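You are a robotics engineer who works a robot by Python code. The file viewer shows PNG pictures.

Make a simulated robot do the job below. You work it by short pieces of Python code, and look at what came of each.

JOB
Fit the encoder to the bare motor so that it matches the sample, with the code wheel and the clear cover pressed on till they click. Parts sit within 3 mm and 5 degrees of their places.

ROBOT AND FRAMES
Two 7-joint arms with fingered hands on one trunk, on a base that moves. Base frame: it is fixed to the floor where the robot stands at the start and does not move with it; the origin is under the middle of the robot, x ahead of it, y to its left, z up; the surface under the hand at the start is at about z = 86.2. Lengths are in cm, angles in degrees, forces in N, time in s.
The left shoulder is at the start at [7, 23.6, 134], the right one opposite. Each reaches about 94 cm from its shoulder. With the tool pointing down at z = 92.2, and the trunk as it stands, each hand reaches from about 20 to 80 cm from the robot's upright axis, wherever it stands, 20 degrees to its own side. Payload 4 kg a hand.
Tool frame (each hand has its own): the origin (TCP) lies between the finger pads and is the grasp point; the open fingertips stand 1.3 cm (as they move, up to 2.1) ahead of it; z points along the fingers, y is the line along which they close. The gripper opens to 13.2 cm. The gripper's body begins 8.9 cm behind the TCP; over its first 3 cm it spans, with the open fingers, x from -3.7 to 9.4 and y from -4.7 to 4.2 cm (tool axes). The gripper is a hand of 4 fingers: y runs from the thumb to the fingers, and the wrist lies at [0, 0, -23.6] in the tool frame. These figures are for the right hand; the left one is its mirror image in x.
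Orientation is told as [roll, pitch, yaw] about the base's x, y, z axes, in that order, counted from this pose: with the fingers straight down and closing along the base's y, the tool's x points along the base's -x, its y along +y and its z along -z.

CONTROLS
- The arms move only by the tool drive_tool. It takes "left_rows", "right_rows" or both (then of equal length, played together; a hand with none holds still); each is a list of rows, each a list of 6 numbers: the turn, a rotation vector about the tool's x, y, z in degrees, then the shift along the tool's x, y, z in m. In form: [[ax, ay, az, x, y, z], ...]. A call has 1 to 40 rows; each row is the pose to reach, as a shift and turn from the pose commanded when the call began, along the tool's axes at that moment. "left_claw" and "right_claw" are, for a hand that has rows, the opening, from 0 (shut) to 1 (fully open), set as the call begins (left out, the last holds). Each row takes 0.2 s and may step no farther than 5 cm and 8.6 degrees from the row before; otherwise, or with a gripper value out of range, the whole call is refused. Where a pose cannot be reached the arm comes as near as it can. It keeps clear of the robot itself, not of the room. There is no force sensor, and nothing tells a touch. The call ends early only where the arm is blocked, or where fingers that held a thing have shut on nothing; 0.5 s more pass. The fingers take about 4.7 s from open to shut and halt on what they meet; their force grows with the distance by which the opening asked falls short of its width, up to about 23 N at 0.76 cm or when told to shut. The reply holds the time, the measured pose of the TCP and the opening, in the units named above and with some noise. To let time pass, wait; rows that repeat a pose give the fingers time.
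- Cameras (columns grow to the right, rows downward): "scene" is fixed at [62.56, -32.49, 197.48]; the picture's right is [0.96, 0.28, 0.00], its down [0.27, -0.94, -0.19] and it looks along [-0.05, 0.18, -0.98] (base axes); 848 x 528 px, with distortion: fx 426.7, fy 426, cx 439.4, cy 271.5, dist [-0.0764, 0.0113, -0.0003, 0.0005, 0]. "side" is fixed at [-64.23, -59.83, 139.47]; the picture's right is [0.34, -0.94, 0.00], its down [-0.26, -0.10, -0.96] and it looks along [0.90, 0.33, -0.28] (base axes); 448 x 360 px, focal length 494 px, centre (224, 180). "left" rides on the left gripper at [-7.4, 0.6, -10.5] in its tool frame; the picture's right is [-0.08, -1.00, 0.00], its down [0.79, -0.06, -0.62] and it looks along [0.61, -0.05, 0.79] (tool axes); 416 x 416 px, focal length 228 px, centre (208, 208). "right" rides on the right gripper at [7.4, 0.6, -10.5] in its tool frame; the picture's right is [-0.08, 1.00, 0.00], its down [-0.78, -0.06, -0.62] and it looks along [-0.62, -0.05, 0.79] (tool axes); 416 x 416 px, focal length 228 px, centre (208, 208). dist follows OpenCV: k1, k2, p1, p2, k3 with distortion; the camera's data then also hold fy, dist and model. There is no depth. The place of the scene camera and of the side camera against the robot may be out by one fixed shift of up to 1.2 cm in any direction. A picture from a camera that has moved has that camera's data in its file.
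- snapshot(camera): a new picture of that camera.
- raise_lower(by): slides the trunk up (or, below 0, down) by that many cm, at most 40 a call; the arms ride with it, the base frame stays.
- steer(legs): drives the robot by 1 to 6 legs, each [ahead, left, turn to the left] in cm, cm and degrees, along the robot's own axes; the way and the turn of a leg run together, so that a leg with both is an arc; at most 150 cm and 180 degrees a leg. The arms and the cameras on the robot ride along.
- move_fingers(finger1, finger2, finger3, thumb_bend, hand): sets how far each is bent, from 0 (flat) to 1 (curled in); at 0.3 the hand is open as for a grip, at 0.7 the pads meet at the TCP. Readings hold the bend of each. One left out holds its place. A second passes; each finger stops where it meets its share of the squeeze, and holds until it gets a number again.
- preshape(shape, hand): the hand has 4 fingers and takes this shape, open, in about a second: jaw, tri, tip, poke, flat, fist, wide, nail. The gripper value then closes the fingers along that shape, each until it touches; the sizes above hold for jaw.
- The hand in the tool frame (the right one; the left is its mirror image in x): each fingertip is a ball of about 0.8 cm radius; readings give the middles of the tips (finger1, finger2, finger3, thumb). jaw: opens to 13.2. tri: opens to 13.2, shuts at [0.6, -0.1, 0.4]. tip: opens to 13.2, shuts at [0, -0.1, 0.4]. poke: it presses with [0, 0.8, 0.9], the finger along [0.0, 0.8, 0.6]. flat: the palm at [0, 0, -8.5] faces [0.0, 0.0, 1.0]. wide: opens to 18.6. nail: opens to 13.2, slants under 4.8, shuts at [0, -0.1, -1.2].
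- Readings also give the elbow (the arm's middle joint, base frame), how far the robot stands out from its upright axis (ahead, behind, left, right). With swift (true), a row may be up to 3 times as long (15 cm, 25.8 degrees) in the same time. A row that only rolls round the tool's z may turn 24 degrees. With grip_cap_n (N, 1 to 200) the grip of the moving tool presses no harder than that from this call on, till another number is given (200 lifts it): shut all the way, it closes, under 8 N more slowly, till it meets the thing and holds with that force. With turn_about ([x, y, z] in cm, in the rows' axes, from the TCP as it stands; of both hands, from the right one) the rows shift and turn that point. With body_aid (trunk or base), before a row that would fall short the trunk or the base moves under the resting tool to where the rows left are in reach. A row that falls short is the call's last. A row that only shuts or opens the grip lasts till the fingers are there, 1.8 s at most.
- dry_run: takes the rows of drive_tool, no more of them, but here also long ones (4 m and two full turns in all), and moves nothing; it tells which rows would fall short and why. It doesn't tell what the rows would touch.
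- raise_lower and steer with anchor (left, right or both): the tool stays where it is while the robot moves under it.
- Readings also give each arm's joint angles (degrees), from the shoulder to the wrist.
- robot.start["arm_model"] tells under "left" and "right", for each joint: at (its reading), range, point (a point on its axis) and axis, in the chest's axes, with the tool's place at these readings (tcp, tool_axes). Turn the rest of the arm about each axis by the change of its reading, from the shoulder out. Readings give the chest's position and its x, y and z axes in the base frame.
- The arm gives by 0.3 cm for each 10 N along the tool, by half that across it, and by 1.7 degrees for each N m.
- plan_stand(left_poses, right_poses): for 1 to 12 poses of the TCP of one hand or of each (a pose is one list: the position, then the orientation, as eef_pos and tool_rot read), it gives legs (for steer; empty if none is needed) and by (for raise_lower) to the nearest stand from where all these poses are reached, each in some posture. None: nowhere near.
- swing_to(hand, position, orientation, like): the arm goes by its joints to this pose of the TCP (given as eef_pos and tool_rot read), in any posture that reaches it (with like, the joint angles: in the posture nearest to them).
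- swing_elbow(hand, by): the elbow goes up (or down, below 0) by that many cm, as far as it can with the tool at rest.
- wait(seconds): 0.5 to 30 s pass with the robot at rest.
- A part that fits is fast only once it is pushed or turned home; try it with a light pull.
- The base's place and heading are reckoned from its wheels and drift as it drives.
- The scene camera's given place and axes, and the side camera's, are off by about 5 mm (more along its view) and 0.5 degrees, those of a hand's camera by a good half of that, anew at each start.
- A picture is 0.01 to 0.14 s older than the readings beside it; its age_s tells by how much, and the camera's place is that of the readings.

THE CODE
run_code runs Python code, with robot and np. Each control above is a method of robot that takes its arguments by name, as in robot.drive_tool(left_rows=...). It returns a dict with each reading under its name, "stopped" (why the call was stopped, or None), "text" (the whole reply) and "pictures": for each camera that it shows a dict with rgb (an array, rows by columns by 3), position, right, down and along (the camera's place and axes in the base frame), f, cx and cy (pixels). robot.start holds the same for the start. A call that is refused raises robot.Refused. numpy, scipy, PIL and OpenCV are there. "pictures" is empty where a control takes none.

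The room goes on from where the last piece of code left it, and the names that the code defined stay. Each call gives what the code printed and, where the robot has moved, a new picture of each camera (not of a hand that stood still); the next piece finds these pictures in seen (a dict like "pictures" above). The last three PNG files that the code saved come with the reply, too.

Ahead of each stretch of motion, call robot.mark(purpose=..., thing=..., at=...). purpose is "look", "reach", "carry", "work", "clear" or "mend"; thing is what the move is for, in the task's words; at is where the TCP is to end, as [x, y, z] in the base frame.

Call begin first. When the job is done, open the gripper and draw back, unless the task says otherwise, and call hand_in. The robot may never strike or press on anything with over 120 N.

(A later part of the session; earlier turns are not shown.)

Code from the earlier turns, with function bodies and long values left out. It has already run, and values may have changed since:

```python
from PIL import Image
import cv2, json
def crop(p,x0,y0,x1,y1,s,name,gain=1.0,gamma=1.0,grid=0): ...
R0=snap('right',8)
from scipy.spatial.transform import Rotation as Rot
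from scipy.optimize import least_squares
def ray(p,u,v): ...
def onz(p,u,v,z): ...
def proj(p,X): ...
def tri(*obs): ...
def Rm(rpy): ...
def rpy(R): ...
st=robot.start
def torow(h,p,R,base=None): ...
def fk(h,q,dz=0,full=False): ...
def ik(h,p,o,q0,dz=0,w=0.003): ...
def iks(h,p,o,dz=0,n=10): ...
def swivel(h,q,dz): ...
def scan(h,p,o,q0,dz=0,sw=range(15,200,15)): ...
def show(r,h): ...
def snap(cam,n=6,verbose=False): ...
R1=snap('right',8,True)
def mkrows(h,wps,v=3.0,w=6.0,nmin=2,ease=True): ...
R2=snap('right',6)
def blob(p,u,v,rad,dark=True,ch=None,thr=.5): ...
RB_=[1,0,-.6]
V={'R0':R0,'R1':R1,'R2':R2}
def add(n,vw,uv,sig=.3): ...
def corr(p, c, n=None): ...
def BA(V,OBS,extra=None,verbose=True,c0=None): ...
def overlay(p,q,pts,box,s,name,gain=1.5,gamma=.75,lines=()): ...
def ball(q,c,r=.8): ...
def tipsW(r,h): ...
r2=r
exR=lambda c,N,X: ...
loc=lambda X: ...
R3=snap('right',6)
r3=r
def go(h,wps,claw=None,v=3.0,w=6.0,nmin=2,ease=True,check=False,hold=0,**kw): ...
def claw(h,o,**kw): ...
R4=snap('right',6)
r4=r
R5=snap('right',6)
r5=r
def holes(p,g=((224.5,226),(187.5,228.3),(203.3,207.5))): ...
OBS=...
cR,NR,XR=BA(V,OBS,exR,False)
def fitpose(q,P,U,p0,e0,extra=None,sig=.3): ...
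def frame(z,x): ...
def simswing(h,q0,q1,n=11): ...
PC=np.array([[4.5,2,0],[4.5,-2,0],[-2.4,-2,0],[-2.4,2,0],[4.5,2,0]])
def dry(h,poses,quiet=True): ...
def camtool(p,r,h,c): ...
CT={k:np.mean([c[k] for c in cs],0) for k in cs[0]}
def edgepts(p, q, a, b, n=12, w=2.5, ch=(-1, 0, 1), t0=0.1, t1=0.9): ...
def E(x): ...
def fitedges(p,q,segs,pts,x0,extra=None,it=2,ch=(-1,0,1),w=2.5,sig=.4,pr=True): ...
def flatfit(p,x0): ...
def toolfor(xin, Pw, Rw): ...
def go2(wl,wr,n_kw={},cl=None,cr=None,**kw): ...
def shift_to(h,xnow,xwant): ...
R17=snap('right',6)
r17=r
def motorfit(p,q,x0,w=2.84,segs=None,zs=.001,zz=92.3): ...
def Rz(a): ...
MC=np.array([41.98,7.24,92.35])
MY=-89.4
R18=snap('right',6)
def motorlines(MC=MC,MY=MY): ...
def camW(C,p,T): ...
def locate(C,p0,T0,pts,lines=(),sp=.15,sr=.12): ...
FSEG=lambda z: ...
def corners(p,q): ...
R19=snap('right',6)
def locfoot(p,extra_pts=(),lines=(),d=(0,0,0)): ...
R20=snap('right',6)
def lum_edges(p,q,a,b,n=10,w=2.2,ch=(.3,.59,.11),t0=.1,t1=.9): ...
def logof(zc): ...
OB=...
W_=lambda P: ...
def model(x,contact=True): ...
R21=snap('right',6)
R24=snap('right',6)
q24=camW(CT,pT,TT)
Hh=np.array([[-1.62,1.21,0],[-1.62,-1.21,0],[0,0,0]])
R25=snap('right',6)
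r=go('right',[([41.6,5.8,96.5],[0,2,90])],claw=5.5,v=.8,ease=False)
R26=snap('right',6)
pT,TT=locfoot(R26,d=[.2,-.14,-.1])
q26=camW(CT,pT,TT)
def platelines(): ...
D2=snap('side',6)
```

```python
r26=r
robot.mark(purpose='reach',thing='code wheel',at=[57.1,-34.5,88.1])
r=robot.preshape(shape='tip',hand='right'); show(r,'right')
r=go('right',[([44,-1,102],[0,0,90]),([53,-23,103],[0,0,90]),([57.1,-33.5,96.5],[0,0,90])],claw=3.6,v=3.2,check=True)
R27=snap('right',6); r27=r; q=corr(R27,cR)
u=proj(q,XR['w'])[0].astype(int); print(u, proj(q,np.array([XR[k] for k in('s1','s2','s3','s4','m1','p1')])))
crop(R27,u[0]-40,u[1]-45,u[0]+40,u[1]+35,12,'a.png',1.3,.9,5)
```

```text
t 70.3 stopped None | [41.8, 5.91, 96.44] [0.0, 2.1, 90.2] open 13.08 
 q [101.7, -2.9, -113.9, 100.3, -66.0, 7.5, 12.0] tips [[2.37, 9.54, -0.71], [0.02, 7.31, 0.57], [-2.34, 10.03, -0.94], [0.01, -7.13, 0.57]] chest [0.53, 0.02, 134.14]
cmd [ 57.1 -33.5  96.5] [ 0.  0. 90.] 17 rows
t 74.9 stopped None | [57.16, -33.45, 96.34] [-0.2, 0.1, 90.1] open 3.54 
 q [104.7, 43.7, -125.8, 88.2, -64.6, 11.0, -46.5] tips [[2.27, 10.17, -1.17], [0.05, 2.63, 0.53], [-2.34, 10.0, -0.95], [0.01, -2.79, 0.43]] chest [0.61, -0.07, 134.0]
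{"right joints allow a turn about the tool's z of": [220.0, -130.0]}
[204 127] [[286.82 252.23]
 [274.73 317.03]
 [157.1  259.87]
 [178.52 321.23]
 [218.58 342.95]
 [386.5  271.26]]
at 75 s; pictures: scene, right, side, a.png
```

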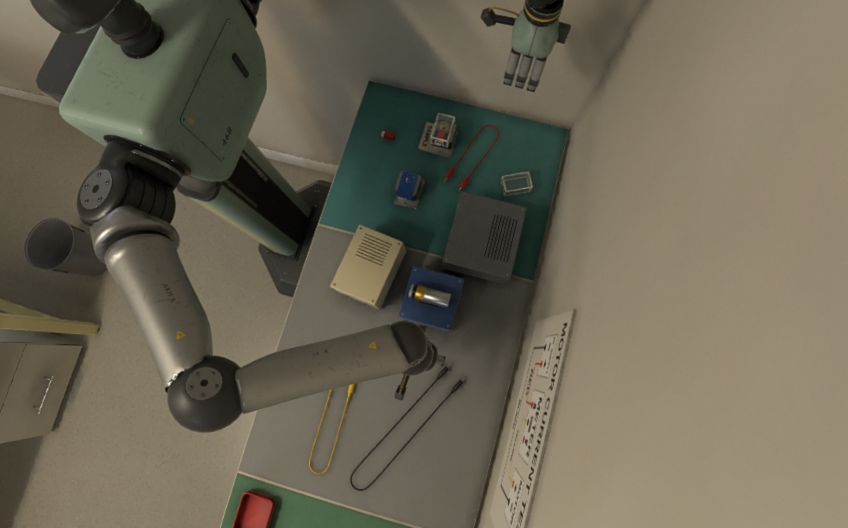

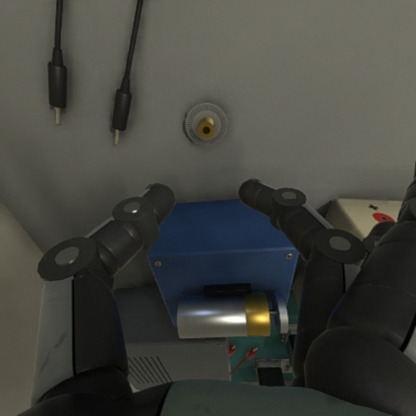

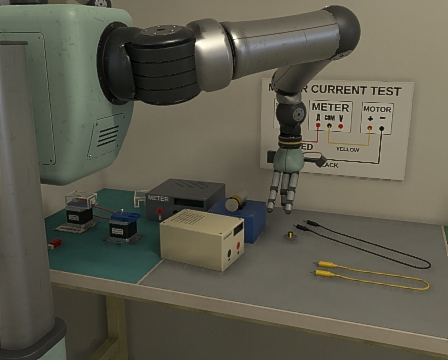

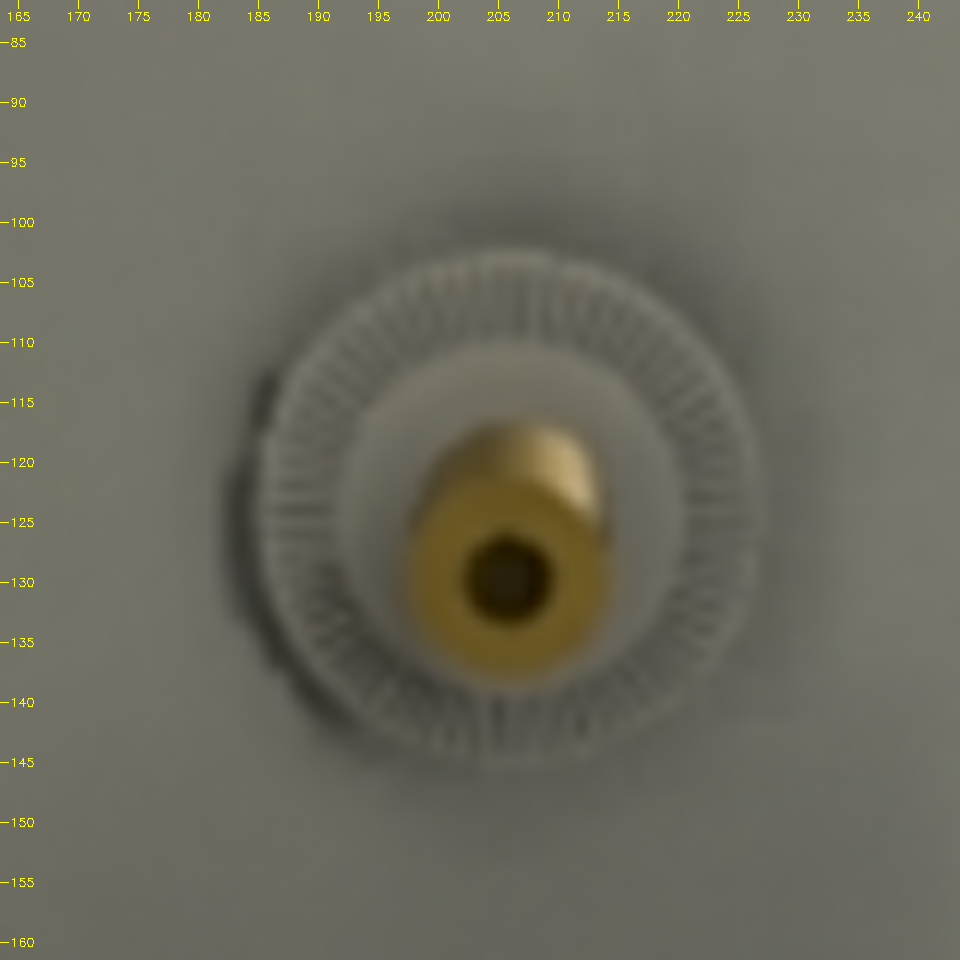

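```python
import inspect
def BA(V,OBS,extra=None,verbose=True,sp=.08,sr=.1):
    names=sorted({o[0] for o in OBS}); vs=sorted({o[1] for o in OBS}); X0=[]
    for n in names:
        ob=[(V[o[1]],*o[2]) for o in OBS if o[0]==n]; X0.append(tri(*ob)[0] if len(ob)>1 else onz(*ob[0],88))
    x0=np.r_[np.zeros(6),np.zeros(6*len(vs)),np.ravel(X0)]; byv={v:[o for o in OBS if o[1]==v] for v in vs}
    def un(x): return x[:6],dict(zip(vs,x[6:6+6*len(vs)].reshape(-1,6))),dict(zip(names,x[6+6*len(vs):].reshape(-1,3)))
    def f(x):
        c,N,X=un(x); r=[]
        for v in vs:
            q=corr(V[v],c,N[v]); ob=byv[v]
            r.append(((proj(q,np.array([X[o[0]] for o in ob]))-np.array([o[2] for o in ob]))/np.array([o[3] for o in ob])[:,None]).ravel())
        r+= [c/np.array([.3,.3,.4,.35,.35,.35])]+[N[v]/np.array([sp]*3+[sr]*3) for v in vs]
        if extra: r.append(np.atleast_1d(extra(c,N,X)))
        return np.concatenate(r)
    s=least_squares(f,x0,loss='soft_l1',f_scale=2); c,N,X=un(s.x); sd=np.sqrt(np.diag(np.linalg.pinv(s.jac.T@s.jac))); cs,_,Xs=un(sd)
    print('cost',round(s.cost,1),'n',len(s.fun)-len(x0),'mount',c,'+-',cs)
    if verbose:
        for v in vs: print(v,N[v],'res',{o[0]:(proj(corr(V[v],c,N[v]),X[o[0]])[0]-o[2]).round(1).tolist() for o in byv[v]})
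        for n in names: print(n,X[n],Xs[n])
    return c,N,X
V['R27']=R27
OBS+=[('w','R27',blob(R27,205.9,129.8,6,True,[1,0,0]),.25),('s3','R27',blob(R27,158,263,5,False,RB_,.35),.4),('s1','R27',blob(R27,289.5,256.5,5,False,RB_,.35),.4)]
for k,p in (('17',R17),('18',R18),('19',R19)):
    V['M'+k]=p; OBS+=[('fA','M'+k,tuple(OB[k]['fc'][0]),.4),('fB','M'+k,tuple(OB[k]['fc'][1]),.4)]
    if 'shaft' in OB[k]: OBS.append(('sh','M'+k,OB[k]['shaft'],.35))
V['M26']=R26; c26=corners(R26,q26)
OBS+=[('fA','M26',tuple(c26[0]),.4),('fB','M26',tuple(c26[1]),.4),('sh','M26',(205.9,206.9),.35),('pA','M26',(192.5,211.9),.3),('pB','M26',(223.9,209.8),.3),('pA','M17',(192.4,128.8),.4),('pB','M17',(222.2,125.3),.4)]
exR2=lambda c,N,X:exR(c,N,X)+[(np.linalg.norm(X['pA']-X['pB'])-np.linalg.norm(X['hA']-X['hB']))/.005,(X['fA'][2]-X['fB'][2])/.01,(X['pA'][2]-X['pB'][2])/.01]
cR2,NR,XR=BA(V,OBS,exR2)
```

```text
cost 13.3 n 70 mount [ 0.04 -0.27  0.22 -0.03 -0.02 -0.06] +- [0.11 0.09 0.13 0.13 0.21 0.22]
M17 [-0.03  0.11  0.03  0.02  0.02 -0.01] res {'fA': [0.1, 0.1], 'fB': [-0.0, -0.1], 'sh': [0.0, -0.0], 'pA': [-0.3, 0.1], 'pB': [0.2, 0.1]}
M18 [-0.12 -0.04 -0.02 -0.01  0.03 -0.  ] res {'fA': [0.2, 0.0], 'fB': [0.0, -0.1]}
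M19 [ 0.06 -0.01  0.02 -0.   -0.01 -0.  ] res {'fA': [-0.2, -0.0], 'fB': [0.0, 0.0], 'sh': [-0.0, -0.0]}
M26 [ 0.08 -0.05 -0.03 -0.   -0.02  0.  ] res {'fA': [-0.1, -0.1], 'fB': [-0.1, 0.1], 'sh': [-0.0, 0.0], 'pA': [-0.1, 0.0], 'pB': [0.1, -0.1]}
R0 [ 0.01  0.05  0.06  0.04 -0.    0.01] res {'s1': [-0.1, 0.0], 's2': [0.0, 0.0], 's3': [0.1, -0.0], 's4': [0.2, 0.1], 'hA': [0.0, -0.1], 'hB': [-0.2, 0.0], 'hC': [0.1, 0.1], 'w': [-0.0, -0.1], 'p1': [0.1, -0.0], 'm1': [0.3, 0.1], 'y1': [0.0, -0.0], 'y2': [-0.3, 0.1]}
R1 [ 0.05  0.04 -0.06  0.03 -0.03 -0.04] res {'s1': [-0.2, 0.0], 's2': [0.0, -0.1], 's3': [0.1, -0.1], 's4': [-0.0, -0.1], 'hA': [-0.2, 0.1], 'hB': [0.1, -0.0], 'w': [0.0, 0.0], 'p1': [0.1, -0.0], 'm1': [0.2, -0.0], 'y1': [0.0, 0.0], 'y2': [-0.4, -0.1]}
R2 [-0.01  0.03  0.04  0.01  0.03 -0.02] res {'s3': [-0.1, -0.1], 'hA': [-0.0, -0.1], 'hB': [0.1, 0.0], 'hC': [-0.0, -0.0], 's1': [-0.3, 0.3], 's2': [-0.0, 0.2], 's4': [0.2, 0.1], 'p1': [-0.1, -0.1]}
R27 [ 0.04 -0.06 -0.18 -0.03 -0.01  0.  ] res {'w': [-0.0, 0.0], 's3': [0.1, -0.1], 's1': [-0.1, -0.2]}
R3 [-0.04 -0.01 -0.   -0.   -0.   -0.  ] res {'hA': [-0.1, -0.0], 'hB': [0.1, -0.0], 'hC': [0.0, 0.1]}
R6 [-0.05 -0.07  0.08 -0.01  0.04  0.04] res {'s3': [0.0, 0.1], 's4': [-0.0, 0.0], 's1': [0.2, 0.1], 'p1': [0.2, 0.1]}
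fA [45.18  2.93 86.73] [0.11 0.1  0.31]
fB [38.86  2.86 86.73] [0.1  0.1  0.31]
hA [ 67.77 -26.75  86.98] [0.06 0.07 0.05]
hB [ 67.56 -24.34  86.98] [0.06 0.07 0.05]
hC [ 69.28 -25.41  86.98] [0.07 0.07 0.05]
m1 [57.36 -9.63 94.62] [0.11 0.12 0.17]
p1 [ 43.2  -24.47  95.42] [0.08 0.09 0.11]
pA [43.17  9.02 93.1 ] [0.08 0.14 0.18]
pB [40.77  8.97 93.1 ] [0.08 0.14 0.18]
s1 [ 50.8  -25.4   93.81] [0.06 0.07 0.08]
s2 [ 50.64 -14.14  93.8 ] [0.09 0.08 0.09]
s3 [ 62.05 -25.21  93.81] [0.06 0.06 0.08]
s4 [ 61.89 -13.92  93.8 ] [0.09 0.07 0.09]
sh [42.    7.4  94.76] [0.08 0.13 0.18]
w [ 57.14 -34.43  87.76] [0.07 0.06 0.13]
y1 [ 42.91 -43.    86.84] [0.12 0.14 0.24]
y2 [ 38.06 -43.13  86.8 ] [0.13 0.16 0.26]
at 75 s; pictures: none, as the robot has not moved
```

```python
CT_old=CT; cR=cR2
cs=[camtool(p,rr,'right',cR) for p,rr in [(R0,st),(R2,r2),(R3,r3),(R4,r4),(R5,r5),(R17,r17),(R27,r27)]]
CT={k:np.mean([c[k] for c in cs],0) for k in cs[0]}; print(CT['position'])
r=go('right',[([57.1,-34.45,89.6],[0,0,90])],claw=2.8,v=1.8,check=True)
R28=snap('right',6); r28=r; q=corr(R28,cR)
def circ(c,rad,R=np.eye(3)):
    t=np.linspace(0,2*np.pi,49); return np.c_[rad*np.cos(t),rad*np.sin(t),0*t]@R.T+c
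w=XR['w']
overlay(R28,q,[w],(150,135,260,230),10,'a.png',1.6,.85,[])
print(tipsW(r,'right'))
```

```text
[  7.51   0.63 -10.23]
cmd [ 57.1  -34.45  89.6 ] [ 0.  0. 90.] 6 rows
t 76.4 stopped None | [57.26, -34.43, 89.63] [-0.1, 0.0, 90.1] open 2.66 
 q [95.2, 43.0, -124.2, 82.1, -59.9, 7.5, -50.0] tips [[2.31, 9.49, -0.61], [-0.03, 2.23, 0.53], [-2.33, 10.33, -1.22], [-0.06, -2.3, 0.4]] chest [0.49, -0.25, 133.91]
{"right joints allow a turn about the tool's z of": [230.0, -130.0]}
[[ 47.77 -36.76  90.22]
 [ 55.03 -34.4   89.1 ]
 [ 46.92 -32.12  90.83]
 [ 59.56 -34.37  89.23]]
at 76 s; pictures: scene, right, side, a.png
```

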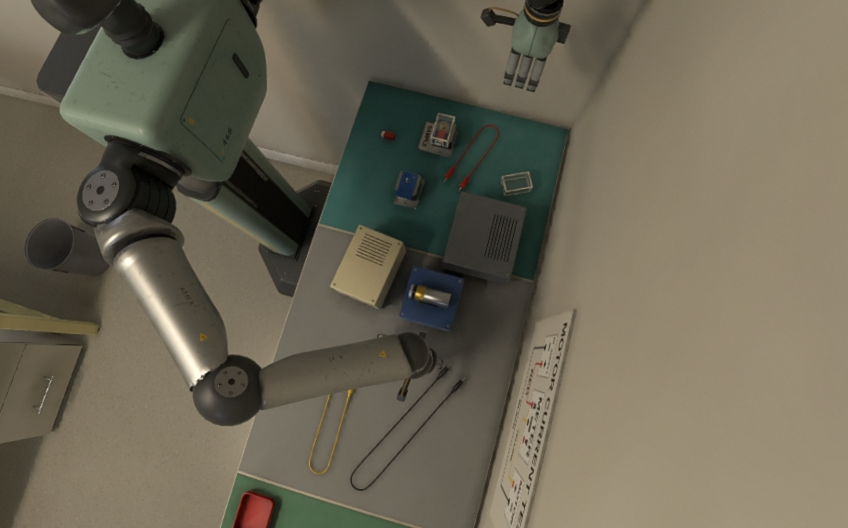

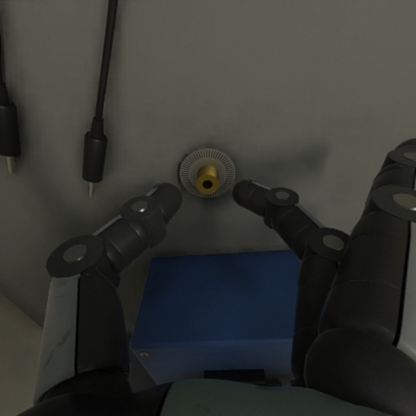

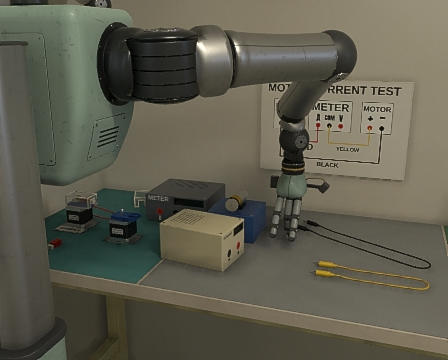

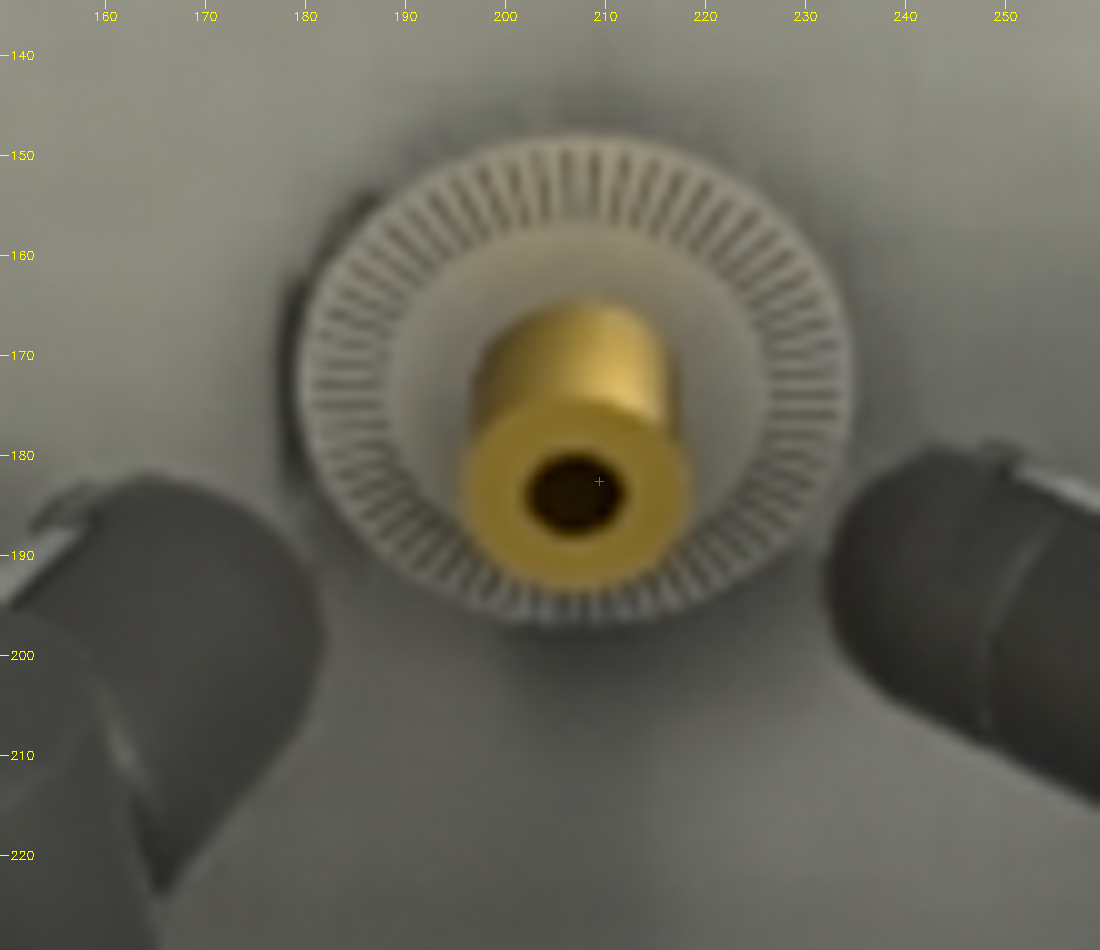

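```python
def circedges(p,q,c,rad,R=np.eye(3),ang=np.arange(0,360,10),w=2.0,ch=(.33,.33,.33),sign=0):
    g=(p['rgbf']@np.array(ch,np.float32)).astype(np.float32); out=[]; s=np.arange(-w,w+.01,.1)
    for a in np.radians(ang):
        P=proj(q,np.array([[np.cos(t),np.sin(t),0] for t in(a-.02,a,a+.02)])*rad@R.T+c); d=P[2]-P[0]; d/=np.linalg.norm(d); nn=np.array([-d[1],d[0]])
        if nn@(P[1]-proj(q,c)[0])<0: nn=-nn
        pr=0
        for k in(-.7,0,.7):
            X=(P[1]+k*d)[None]+s[:,None]*nn; pr=pr+cv2.remap(g,X[None,:,0].astype(np.float32),X[None,:,1].astype(np.float32),cv2.INTER_LINEAR)[0]
        dd=np.convolve(np.diff(pr),np.ones(5),'same'); dd=np.abs(dd) if sign==0 else dd*sign; dd=np.clip(dd-.5*dd.max(),0,None)
        out.append(P[1]+nn*((dd*(s[1:]-.05)).sum()/(dd.sum()+1e-9)))
    return np.array(out)
def fitcirc(q,e,z):
    P=np.array([onz(q,*u,z) for u in e])[:,:2]
    s=least_squares(lambda x:np.linalg.norm(P-x[:2],axis=1)-x[2],np.r_[P.mean(0),1],loss='cauchy',f_scale=.02); return s.x
V['R28']=R28
OBS+=[('w','R28',blob(R28,207,183.8,8,True,[1,0,0]),.25),('s3','R28',blob(R28,144,354,6,False,RB_,.35),.5)]
cR3,NR,XR=BA(V,OBS,exR2,False); w=XR['w']; print(w,NR['R28'],NR['R27'])
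for k,p in (('R1',R1),('R27',R27),('R28',R28)):
    q=corr(p,cR3,NR[k])
    e=circedges(p,q,w-[0,0,1.2],1.83,sign=-1)
    print(k,'bore',fitcirc(q,circedges(p,q,w,.32,sign=1),w[2]),'disc',[ (dz,fitcirc(q,e,w[2]-dz).round(3).tolist()) for dz in(1.1,1.2,1.3)])
q=corr(R28,cR3,NR['R28']); print('hub r',fitcirc(q,circedges(R28,q,w,.7,ang=np.arange(0,181,10),ch=(1,0,-1)),w[2]))
T=Rm(r28['right_tool_rot']); print('hub top in tool',T.T@(w-np.array(r28['right_eef_pos'])-NR['R28'][:3]))
```

```text
cost 15.0 n 74 mount [ 0.09 -0.3   0.27 -0.05 -0.08 -0.07] +- [0.1  0.08 0.12 0.12 0.21 0.22]
[ 57.17 -34.43  87.79] [-0.09 -0.01 -0.06 -0.01 -0.01  0.03] [ 0.1  -0.05 -0.16 -0.02 -0.01 -0.01]
R1 bore [ 57.17 -34.42   0.25] disc [(1.1, [57.166, -34.419, 1.867]), (1.2, [57.144, -34.43, 1.872]), (1.3, [57.123, -34.441, 1.877])]
R27 bore [ 57.16 -34.43   0.3 ] disc [(1.1, [57.157, -34.447, 1.827]), (1.2, [57.16, -34.414, 1.836]), (1.3, [57.163, -34.382, 1.845])]
R28 bore [ 57.17 -34.42   0.3 ] disc [(1.1, [57.156, -34.466, 1.82]), (1.2, [57.161, -34.409, 1.834]), (1.3, [57.166, -34.352, 1.848])]
hub r [ 57.17 -34.41   0.69]
hub top in tool [-0.01  0.01  1.79]
at 76 s; pictures: none, as the robot has not moved
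```

```python
cR=(cR2+cR3)/2
cs=[camtool(p,rr,'right',cR) for p,rr in [(R0,st),(R2,r2),(R3,r3),(R4,r4),(R5,r5),(R17,r17),(R27,r27)]]
CT={k:np.mean([c[k] for c in cs],0) for k in cs[0]}; print(CT['position'])
Tw=Rot.from_euler('y',2.5,degrees=True).as_matrix()@Rm([0,0,90])
r=go('right',[([57.1,-34.45,89.1],Tw),([57.1,-34.45,88.05],Tw)],claw=2.0,v=.4,w=2,ease=False)
R29=snap('right',6); r29=r
overlay(R29,CT,r['right_fingertips'],(150,145,260,240),10,'a.png',1.8,.85,[ball(CT,np.array(t)) for t in r['right_fingertips']])
D2=snap('side',6); crop(D2,268,205,312,250,20,'c.png',1.3,.8,5)
```

```text
[  7.51   0.65 -10.2 ]
cmd [ 57.1  -34.45  88.05] [ 2.5  0.  90. ] 4 rows
t 77.6 stopped None | [57.17, -34.43, 88.04] [2.2, -0.2, 90.1] open 1.96 
 q [93.0, 40.5, -124.5, 77.6, -60.0, 10.3, -51.5] tips [[2.29, 10.19, -1.19], [0.01, 1.88, 0.51], [-2.28, 10.03, -0.99], [0.03, -1.97, 0.33]] chest [0.6, -0.07, 134.04]
{"right joints allow a turn about the tool's z of": [230.0, -130.0]}
at 78 s; pictures: scene, right, side, a.png, c.png
```

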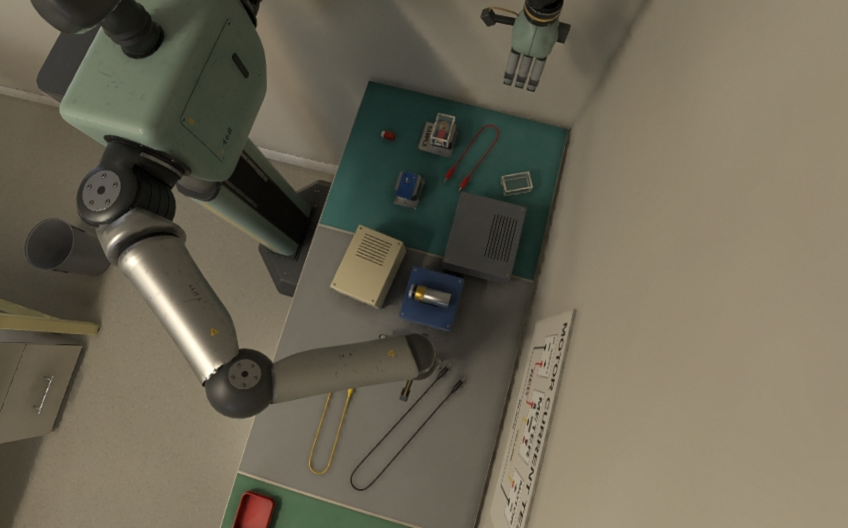

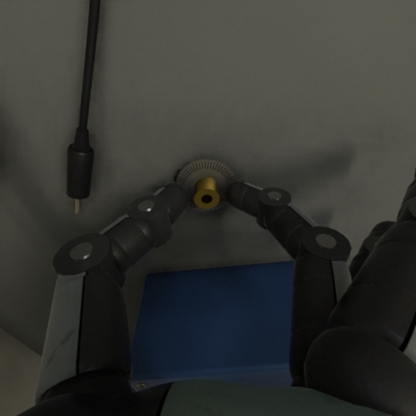

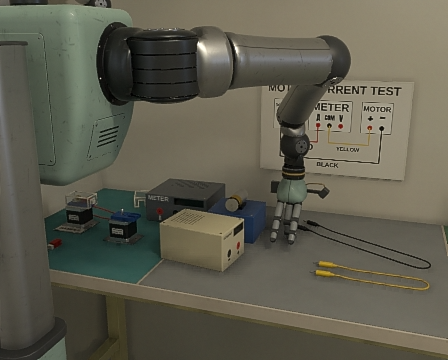

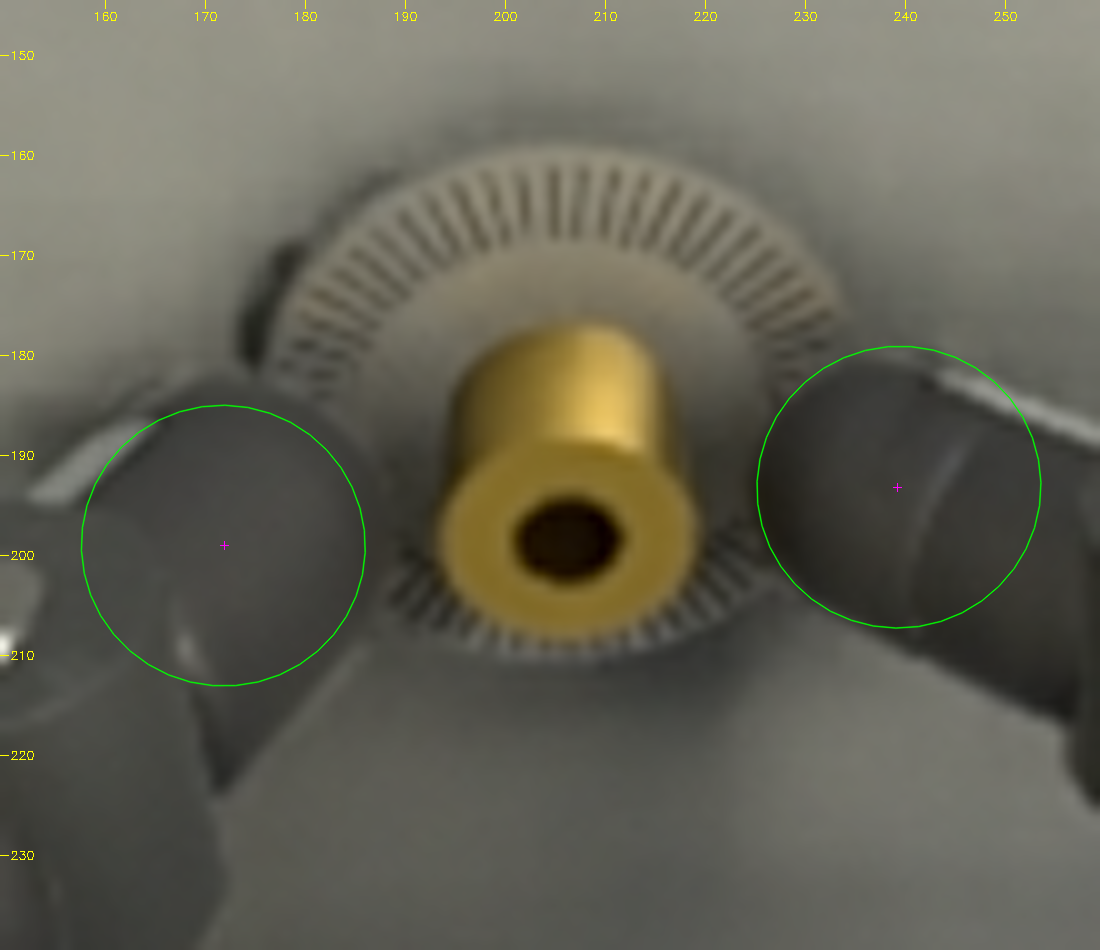

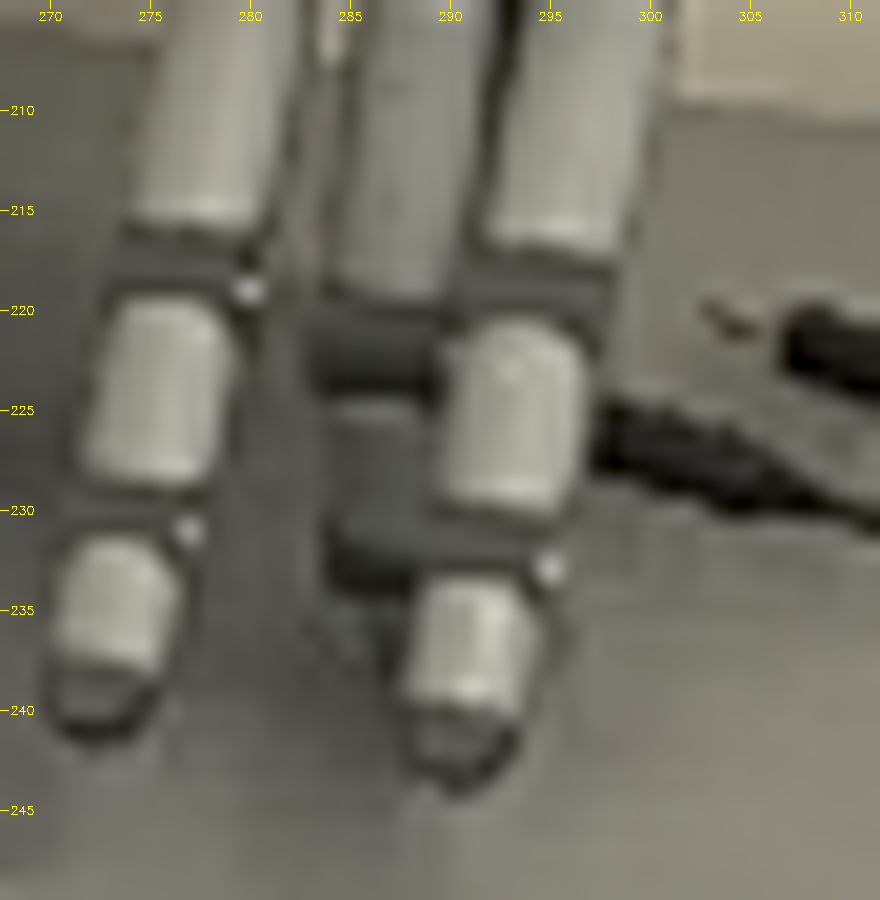

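```python
ANG_D=np.r_[np.arange(-55,56,8),np.arange(150,211,10)]
def wheelfit(p,q,x0,ang=ANG_D,it=2,pr=True,extra=None):
    # pose of hub top; frame z up along the hub
    x=np.array(x0,float)
    for i in range(it):
        R=E(x); cs=[(0,.30,circedges(p,q,x[:3],.3,R,np.arange(0,360,20),ch=(1,.5,0),sign=1),.25,True),(0,.69,circedges(p,q,x[:3],.69,R,np.arange(95,266,15),ch=(1,0,-1),sign=-1),.5,True),(-1.17,1.83,circedges(p,q,x[:3]-1.17*R[:,2],1.83,R,ang,sign=-1),.4,False)]
        def f(y):
            R=E(np.r_[y[:5],x[5]]); r=[]
            for k,(dz,rad,e,sg,free) in enumerate(cs):
                c=y[:3]+dz*R[:,2]; D=np.array([ray(q,*u)[1] for u in e]); P=q['position']+D*(((c-q['position'])@R[:,2])/(D@R[:,2]))[:,None]
                r.append((np.linalg.norm(P-c,axis=1)-rad-(y[5+k] if free else 0))*q['f']/np.linalg.norm(c-q['position'])/sg)
            r.append(y[5:]/.02)
            if extra: r.append(extra(y))
            return np.concatenate(r)
        s=least_squares(f,np.r_[x[:5],0,0],loss='cauchy',f_scale=1); x[:5]=s.x[:5]
    if pr: print('wheel',x,'+-',np.sqrt(np.diag(np.linalg.pinv(s.jac.T@s.jac)))[:5],'cost',round(s.cost,1),'top px',proj(q,x[:3])[0],'disc px',proj(q,x[:3]-1.17*E(x)[:,2])[0])
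    return x
def wheellines(x): R=E(x); return [circ(x[:3],.3,R),circ(x[:3],.69,R),circ(x[:3]-1.17*R[:,2],1.83,R)]
e0=Rot.from_matrix(Tw.T@Rz(-90)).as_euler('xyz',degrees=True); print(e0)
w29=wheelfit(R29,CT,np.r_[0,0,.25,e0],extra=lambda y:(y[3:5]-e0[:2])/.2)
r=claw('right',0,grip_cap_n=6)
R30=snap('right',6); w30=wheelfit(R30,CT,w29,extra=lambda y:(y[3:5]-e0[:2])/.2)
robot.mark(purpose='carry',thing='code wheel',at=[42,7.3,96])
r=go('right',[([57.1,-34.45,89.2],Tw)],v=.4,ease=False,hold=2)
R31=snap('right',6); w31=wheelfit(R31,CT,w30)
overlay(R30,CT,r['right_fingertips'],(150,145,260,240),10,'a.png',1.8,.85,wheellines(w30))
overlay(R31,CT,r['right_fingertips'],(150,145,260,240),10,'b.png',1.8,.85,[])
```

```text
[-177.5    0.    -0. ]
wheel [   0.05    0.      0.14 -177.48    0.25   -0.  ] +- [0.02 0.   0.03 0.19 0.33] cost 3.7 top px [206.33 198.6 ] disc px [205.55 187.16]
t 78.9 stopped None | [57.18, -34.43, 88.06] [2.1, -0.3, 90.1] open 0.99 
 q [93.1, 40.6, -124.5, 77.7, -60.0, 10.2, -51.5] tips [[2.36, 9.38, -0.47], [0.04, 1.28, 0.52], [-2.3, 9.15, -0.33], [0.03, -1.48, 0.4]] chest [0.6, -0.07, 134.03]
{"right joints allow a turn about the tool's z of": [230.0, -130.0]}
wheel [   0.09    0.05    0.12 -177.52    0.04   -0.  ] +- [0.03 0.   0.04 0.2  0.18] cost 6.6 top px [207.15 198.14] disc px [206.33 186.75]
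cmd [ 57.1  -34.45  89.2 ] [ 2.5  0.  90. ] 5 rows
t 80.1 stopped None | [57.28, -34.41, 89.06] [2.2, -0.3, 90.1] open 0.98 
 q [94.3, 41.2, -124.2, 78.7, -61.2, 10.5, -51.4] tips [[2.32, 7.82, 0.28], [0.04, 1.28, 0.52], [-2.21, 8.74, 0.02], [0.03, -1.48, 0.4]] chest [0.62, -0.1, 134.03]
{"right joints allow a turn about the tool's z of": [230.0, -130.0]}
wheel [   0.18    0.06    0.02 -178.37    0.05   -0.  ] +- [0.02 0.01 0.04 0.6  0.28] cost 4.5 top px [207.2  197.94] disc px [206.66 186.43]
at 80 s; pictures: scene, right, side, a.png, b.png
```

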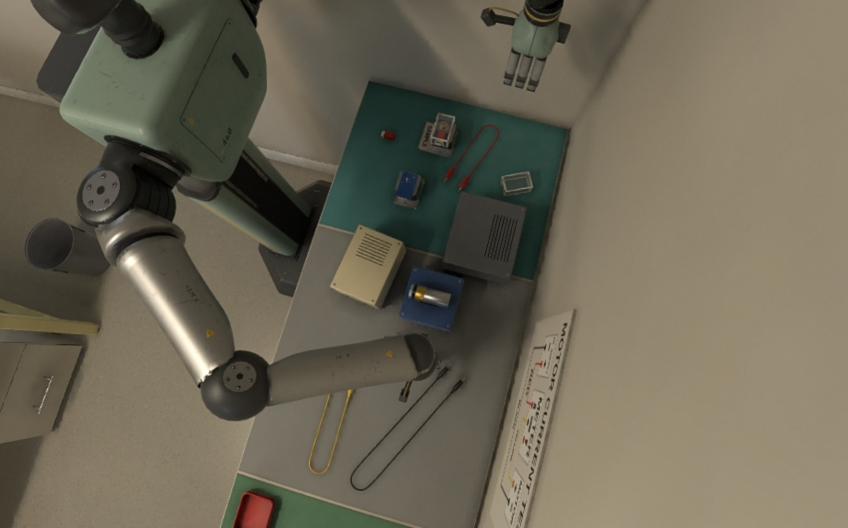

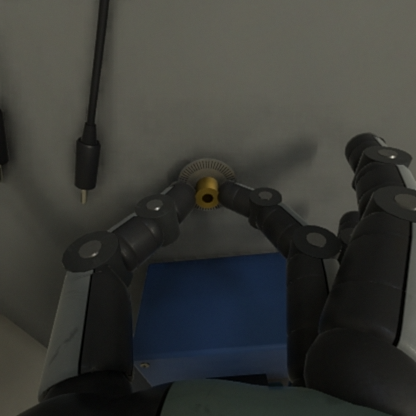

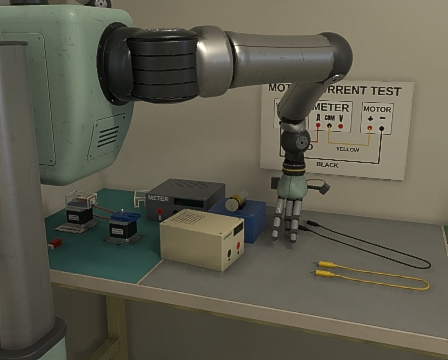

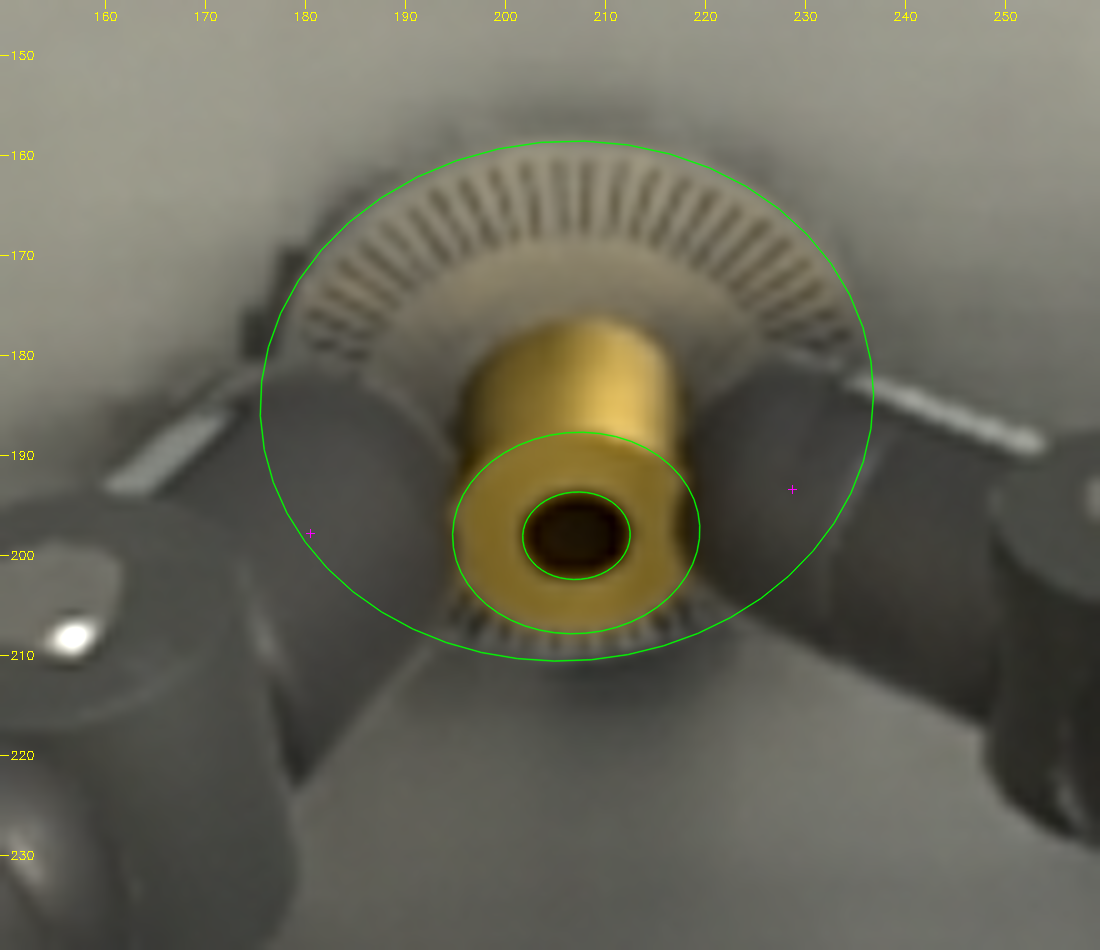

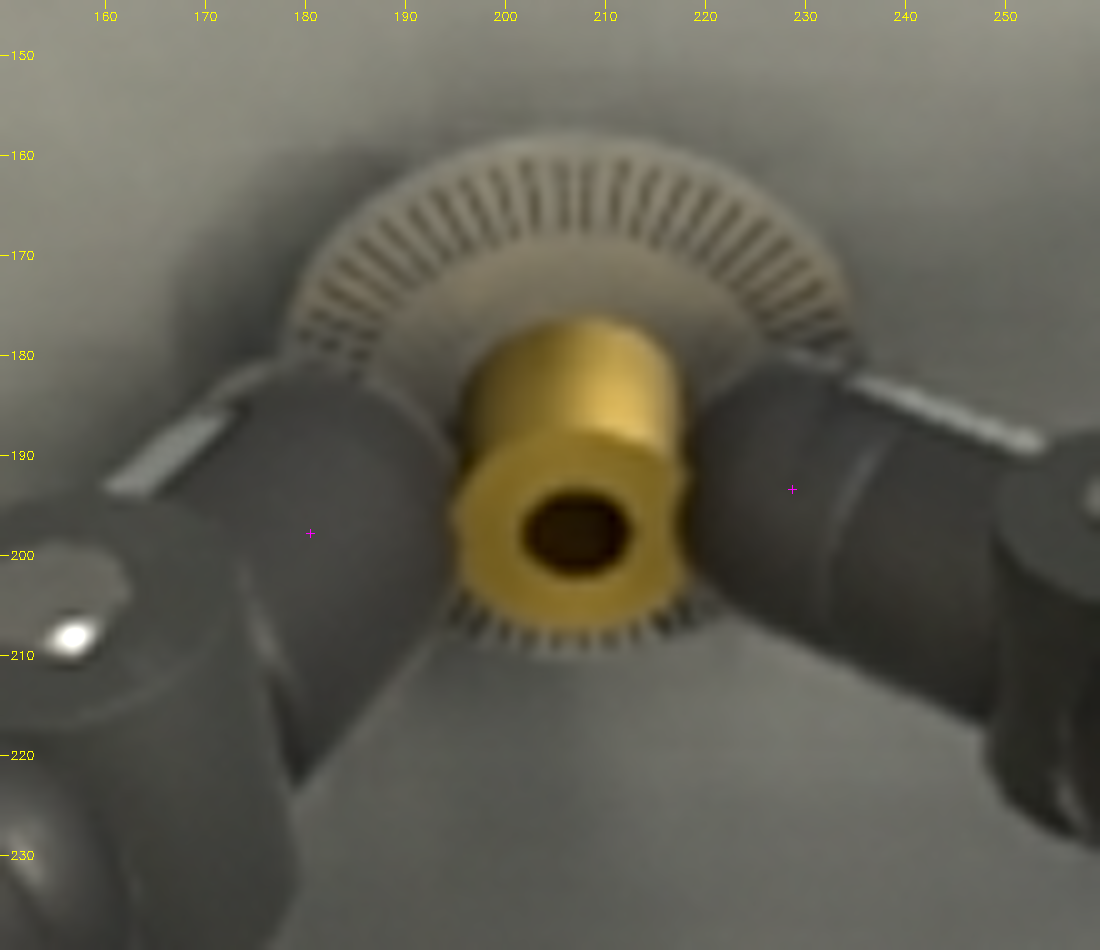

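```python
r=robot.wait(seconds=1.5); show(r,'right'); print(r['right_bend'])
R32=snap('right',6); w32=wheelfit(R32,CT,w31)
```

```text
t 81.6 stopped None | [57.29, -34.4, 89.05] [2.2, -0.3, 90.1] open 0.98 
 q [94.3, 41.2, -124.2, 78.7, -61.2, 10.5, -51.4] tips [[2.32, 7.82, 0.28], [0.04, 1.28, 0.52], [-2.21, 8.74, 0.02], [0.03, -1.48, 0.4]] chest [0.62, -0.09, 134.03]
[0.27, 0.67, 0.17, 0.67]
wheel [   0.18    0.06    0.01 -178.63   -0.08   -0.  ] +- [0.02 0.01 0.03 0.6  0.29] cost 5.7 top px [207.18 197.93] disc px [206.74 186.44]
at 82 s; pictures: scene, side
```

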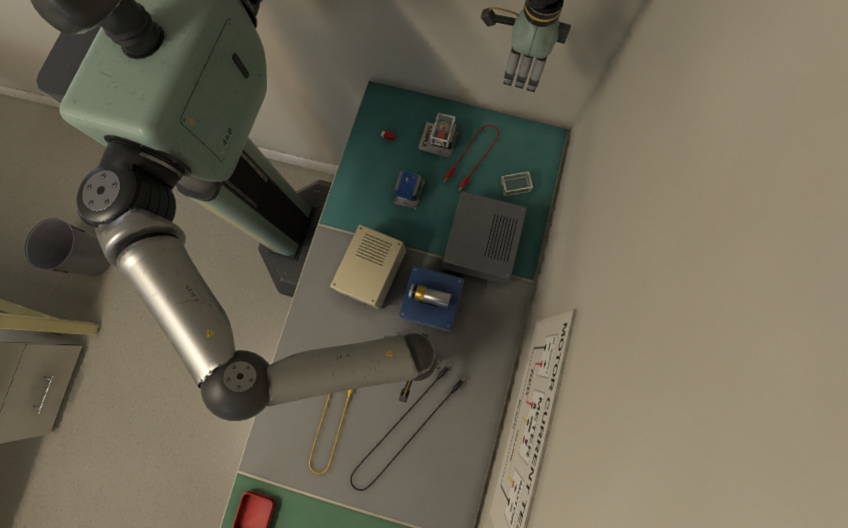

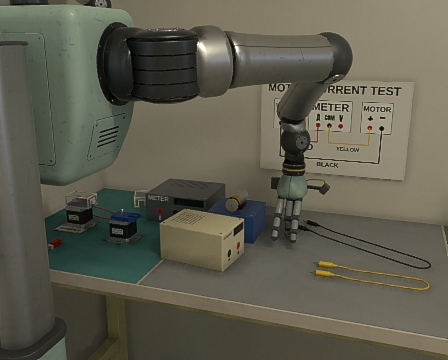

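```python
r=go('right',[([56.8,-33.5,101],Tw),([52,-21,103],Tw),([44,-3,101],Tw),([41.9,2.9,97.1],Tw)],v=2.2,check=True)
R33=snap('right',6); r33=r; q33=corr(R33,cR); print(blob(R33,207.2,198,8,True,[1,0,0]),blob(R32,207.2,198,8,True,[1,0,0]))
overlay(R33,q33,[XR[k] for k in('fA','fB','sh','pA','pB')],(150,120,260,250),9,'a.png',1.6,.85)
```

```text
cmd [41.9  2.9 97.1] [ 2.5  0.  90. ] 26 rows
t 87.8 stopped None | [42.12, 2.99, 97.02] [2.2, -0.2, 90.1] open 0.98 
 q [100.6, 4.7, -112.0, 104.0, -66.5, 7.3, 8.2] tips [[2.27, 7.72, 0.42], [0.04, 1.28, 0.52], [-2.21, 8.74, 0.02], [0.03, -1.48, 0.4]] chest [0.45, 0.12, 134.05]
{"right joints allow a turn about the tool's z of": [170.0, -200.0]}
(np.float64(207.14), np.float64(197.89)) (np.float64(207.27), np.float64(197.86))
at 88 s; pictures: scene, right, side, a.png
```

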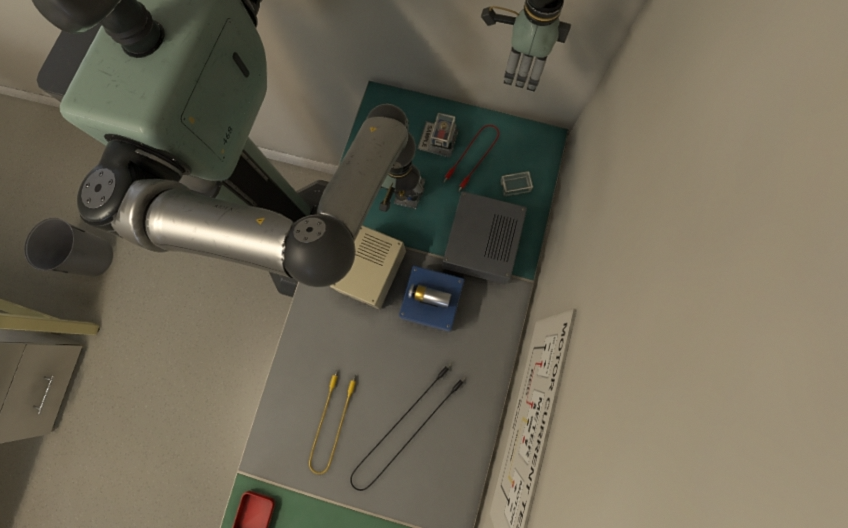

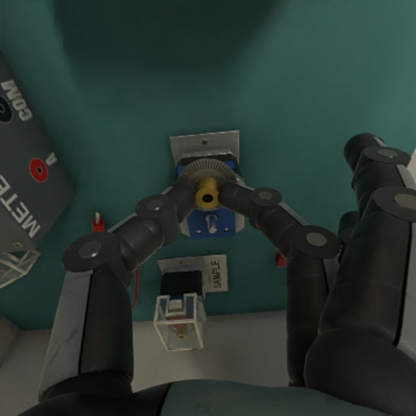

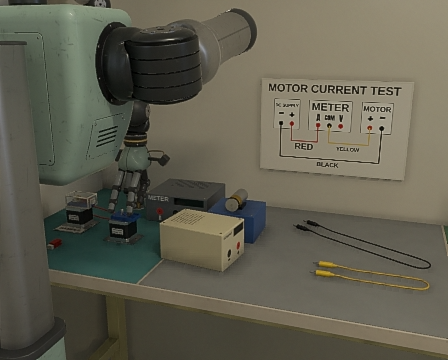

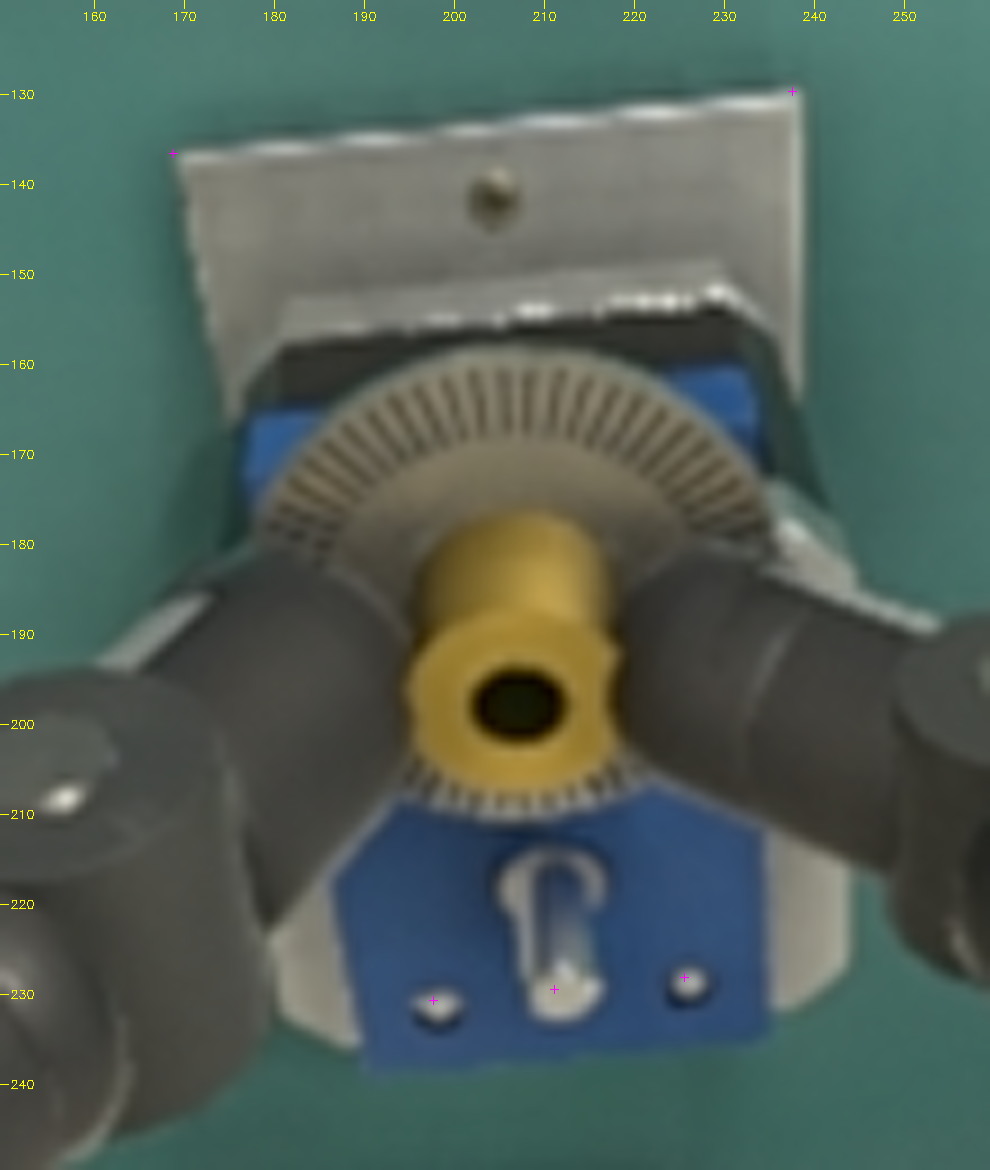

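```python
V['M33']=R33; V['M20']=R20; V['M21']=R21; V['M24']=R24
MC=np.array([42.0,7.38,92.33])
def cornersX(p,q):
    fA,fB=XR['fA'],XR['fB']; d=Rz(MY)@[-1.3,0,0]; ls=[]
    for a,b in((fA,fB),(fA,fA+d),(fB,fB+d)):
        e=edgepts(p,q,a,b,ch=(1,0,0),w=4); m=e.mean(0); n=np.linalg.svd(e-m)[2][1]; ls.append(np.r_[n,-n@m])
    return [tuple((lambda v:v[:2]/v[2])(np.cross(ls[0],l))) for l in ls[1:]]
for k in('M33','M20','M21','M24'):
    c=cornersX(V[k],corr(V[k],cR)); OBS+=[('fA',k,c[0],.4),('fB',k,c[1],.4)]
OBS+=[('sh','M33',(212.1,230.0),.35),('pA','M33',(198.1,231.4),.3),('pB','M33',(226.0,229.0),.3),('sh','M20',(206.1,238.8),.35),('sh','M21',(205.6,234.9),.35),('sh','M24',(206.1,238.0),.35)]
for k,u in {'M17':(28,64),'M18':(25,152),'M19':(7,162),'M26':(20,139),'M33':(38,170),'M21':(12,165),'M24':(10,167)}.items(): OBS.append(('sock',k,blob(V[k],*u,6,True,[1,0,0]),.4))
for k,u in {'M17':(177.8,272.3),'M18':(184,336),'M19':(181,355),'M26':(174,335),'M33':(183,337)}.items(): OBS.append(('shub',k,blob(V[k],*u,7 if k!='M17' else 3.5,k=='M17',[1,0,-1] if k!='M17' else None) ,.6))
print(OBS[-12:])
def montage(items,name,s=10,h=14,gain=1.5):
    Image.fromarray(np.hstack([crop(dict(rgbf=np.pad(p['rgbf'],((h,h),(h,h),(0,0))),rgb=0),int(u),int(v),int(u)+2*h,int(v)+2*h,s,None,gain,.85) for p,u,v in items])).save(name)
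ims=[]
for n,k,u,sg in OBS[-5:]:
    x0,y0=int(u[0])-12,int(u[1])-12; a=crop(V[k],x0,y0,x0+24,y0+24,12,None,1.6,.85,5); cv2.drawMarker(a,(int((u[0]-x0+.5)*12),int((u[1]-y0+.5)*12)),(255,0,255),0,9); ims.append(a)
Image.fromarray(np.hstack(ims)).save('a.png')
```

```text
[('sock', 'M17', (np.float64(28.02), np.float64(63.69)), 0.4), ('sock', 'M18', (np.float64(26.25), np.float64(152.47)), 0.4), ('sock', 'M19', (np.float64(6.57), np.float64(161.64)), 0.4), ('sock', 'M26', (np.float64(21.22), np.float64(139.23)), 0.4), ('sock', 'M33', (np.float64(38.96), np.float64(169.8)), 0.4), ('sock', 'M21', (np.float64(12.21), np.float64(165.18)), 0.4), ('sock', 'M24', (np.float64(10.39), np.float64(166.74)), 0.4), ('shub', 'M17', (np.float64(178.22), np.float64(272.58)), 0.6), ('shub', 'M18', (np.float64(182.99), np.float64(335.52)), 0.6), ('shub', 'M19', (np.float64(180.51), np.float64(355.17)), 0.6), ('shub', 'M26', (np.float64(174.4), np.float64(334.77)), 0.6), ('shub', 'M33', (np.float64(181.35), np.float64(335.62)), 0.6)]
at 88 s; pictures: a.png
```

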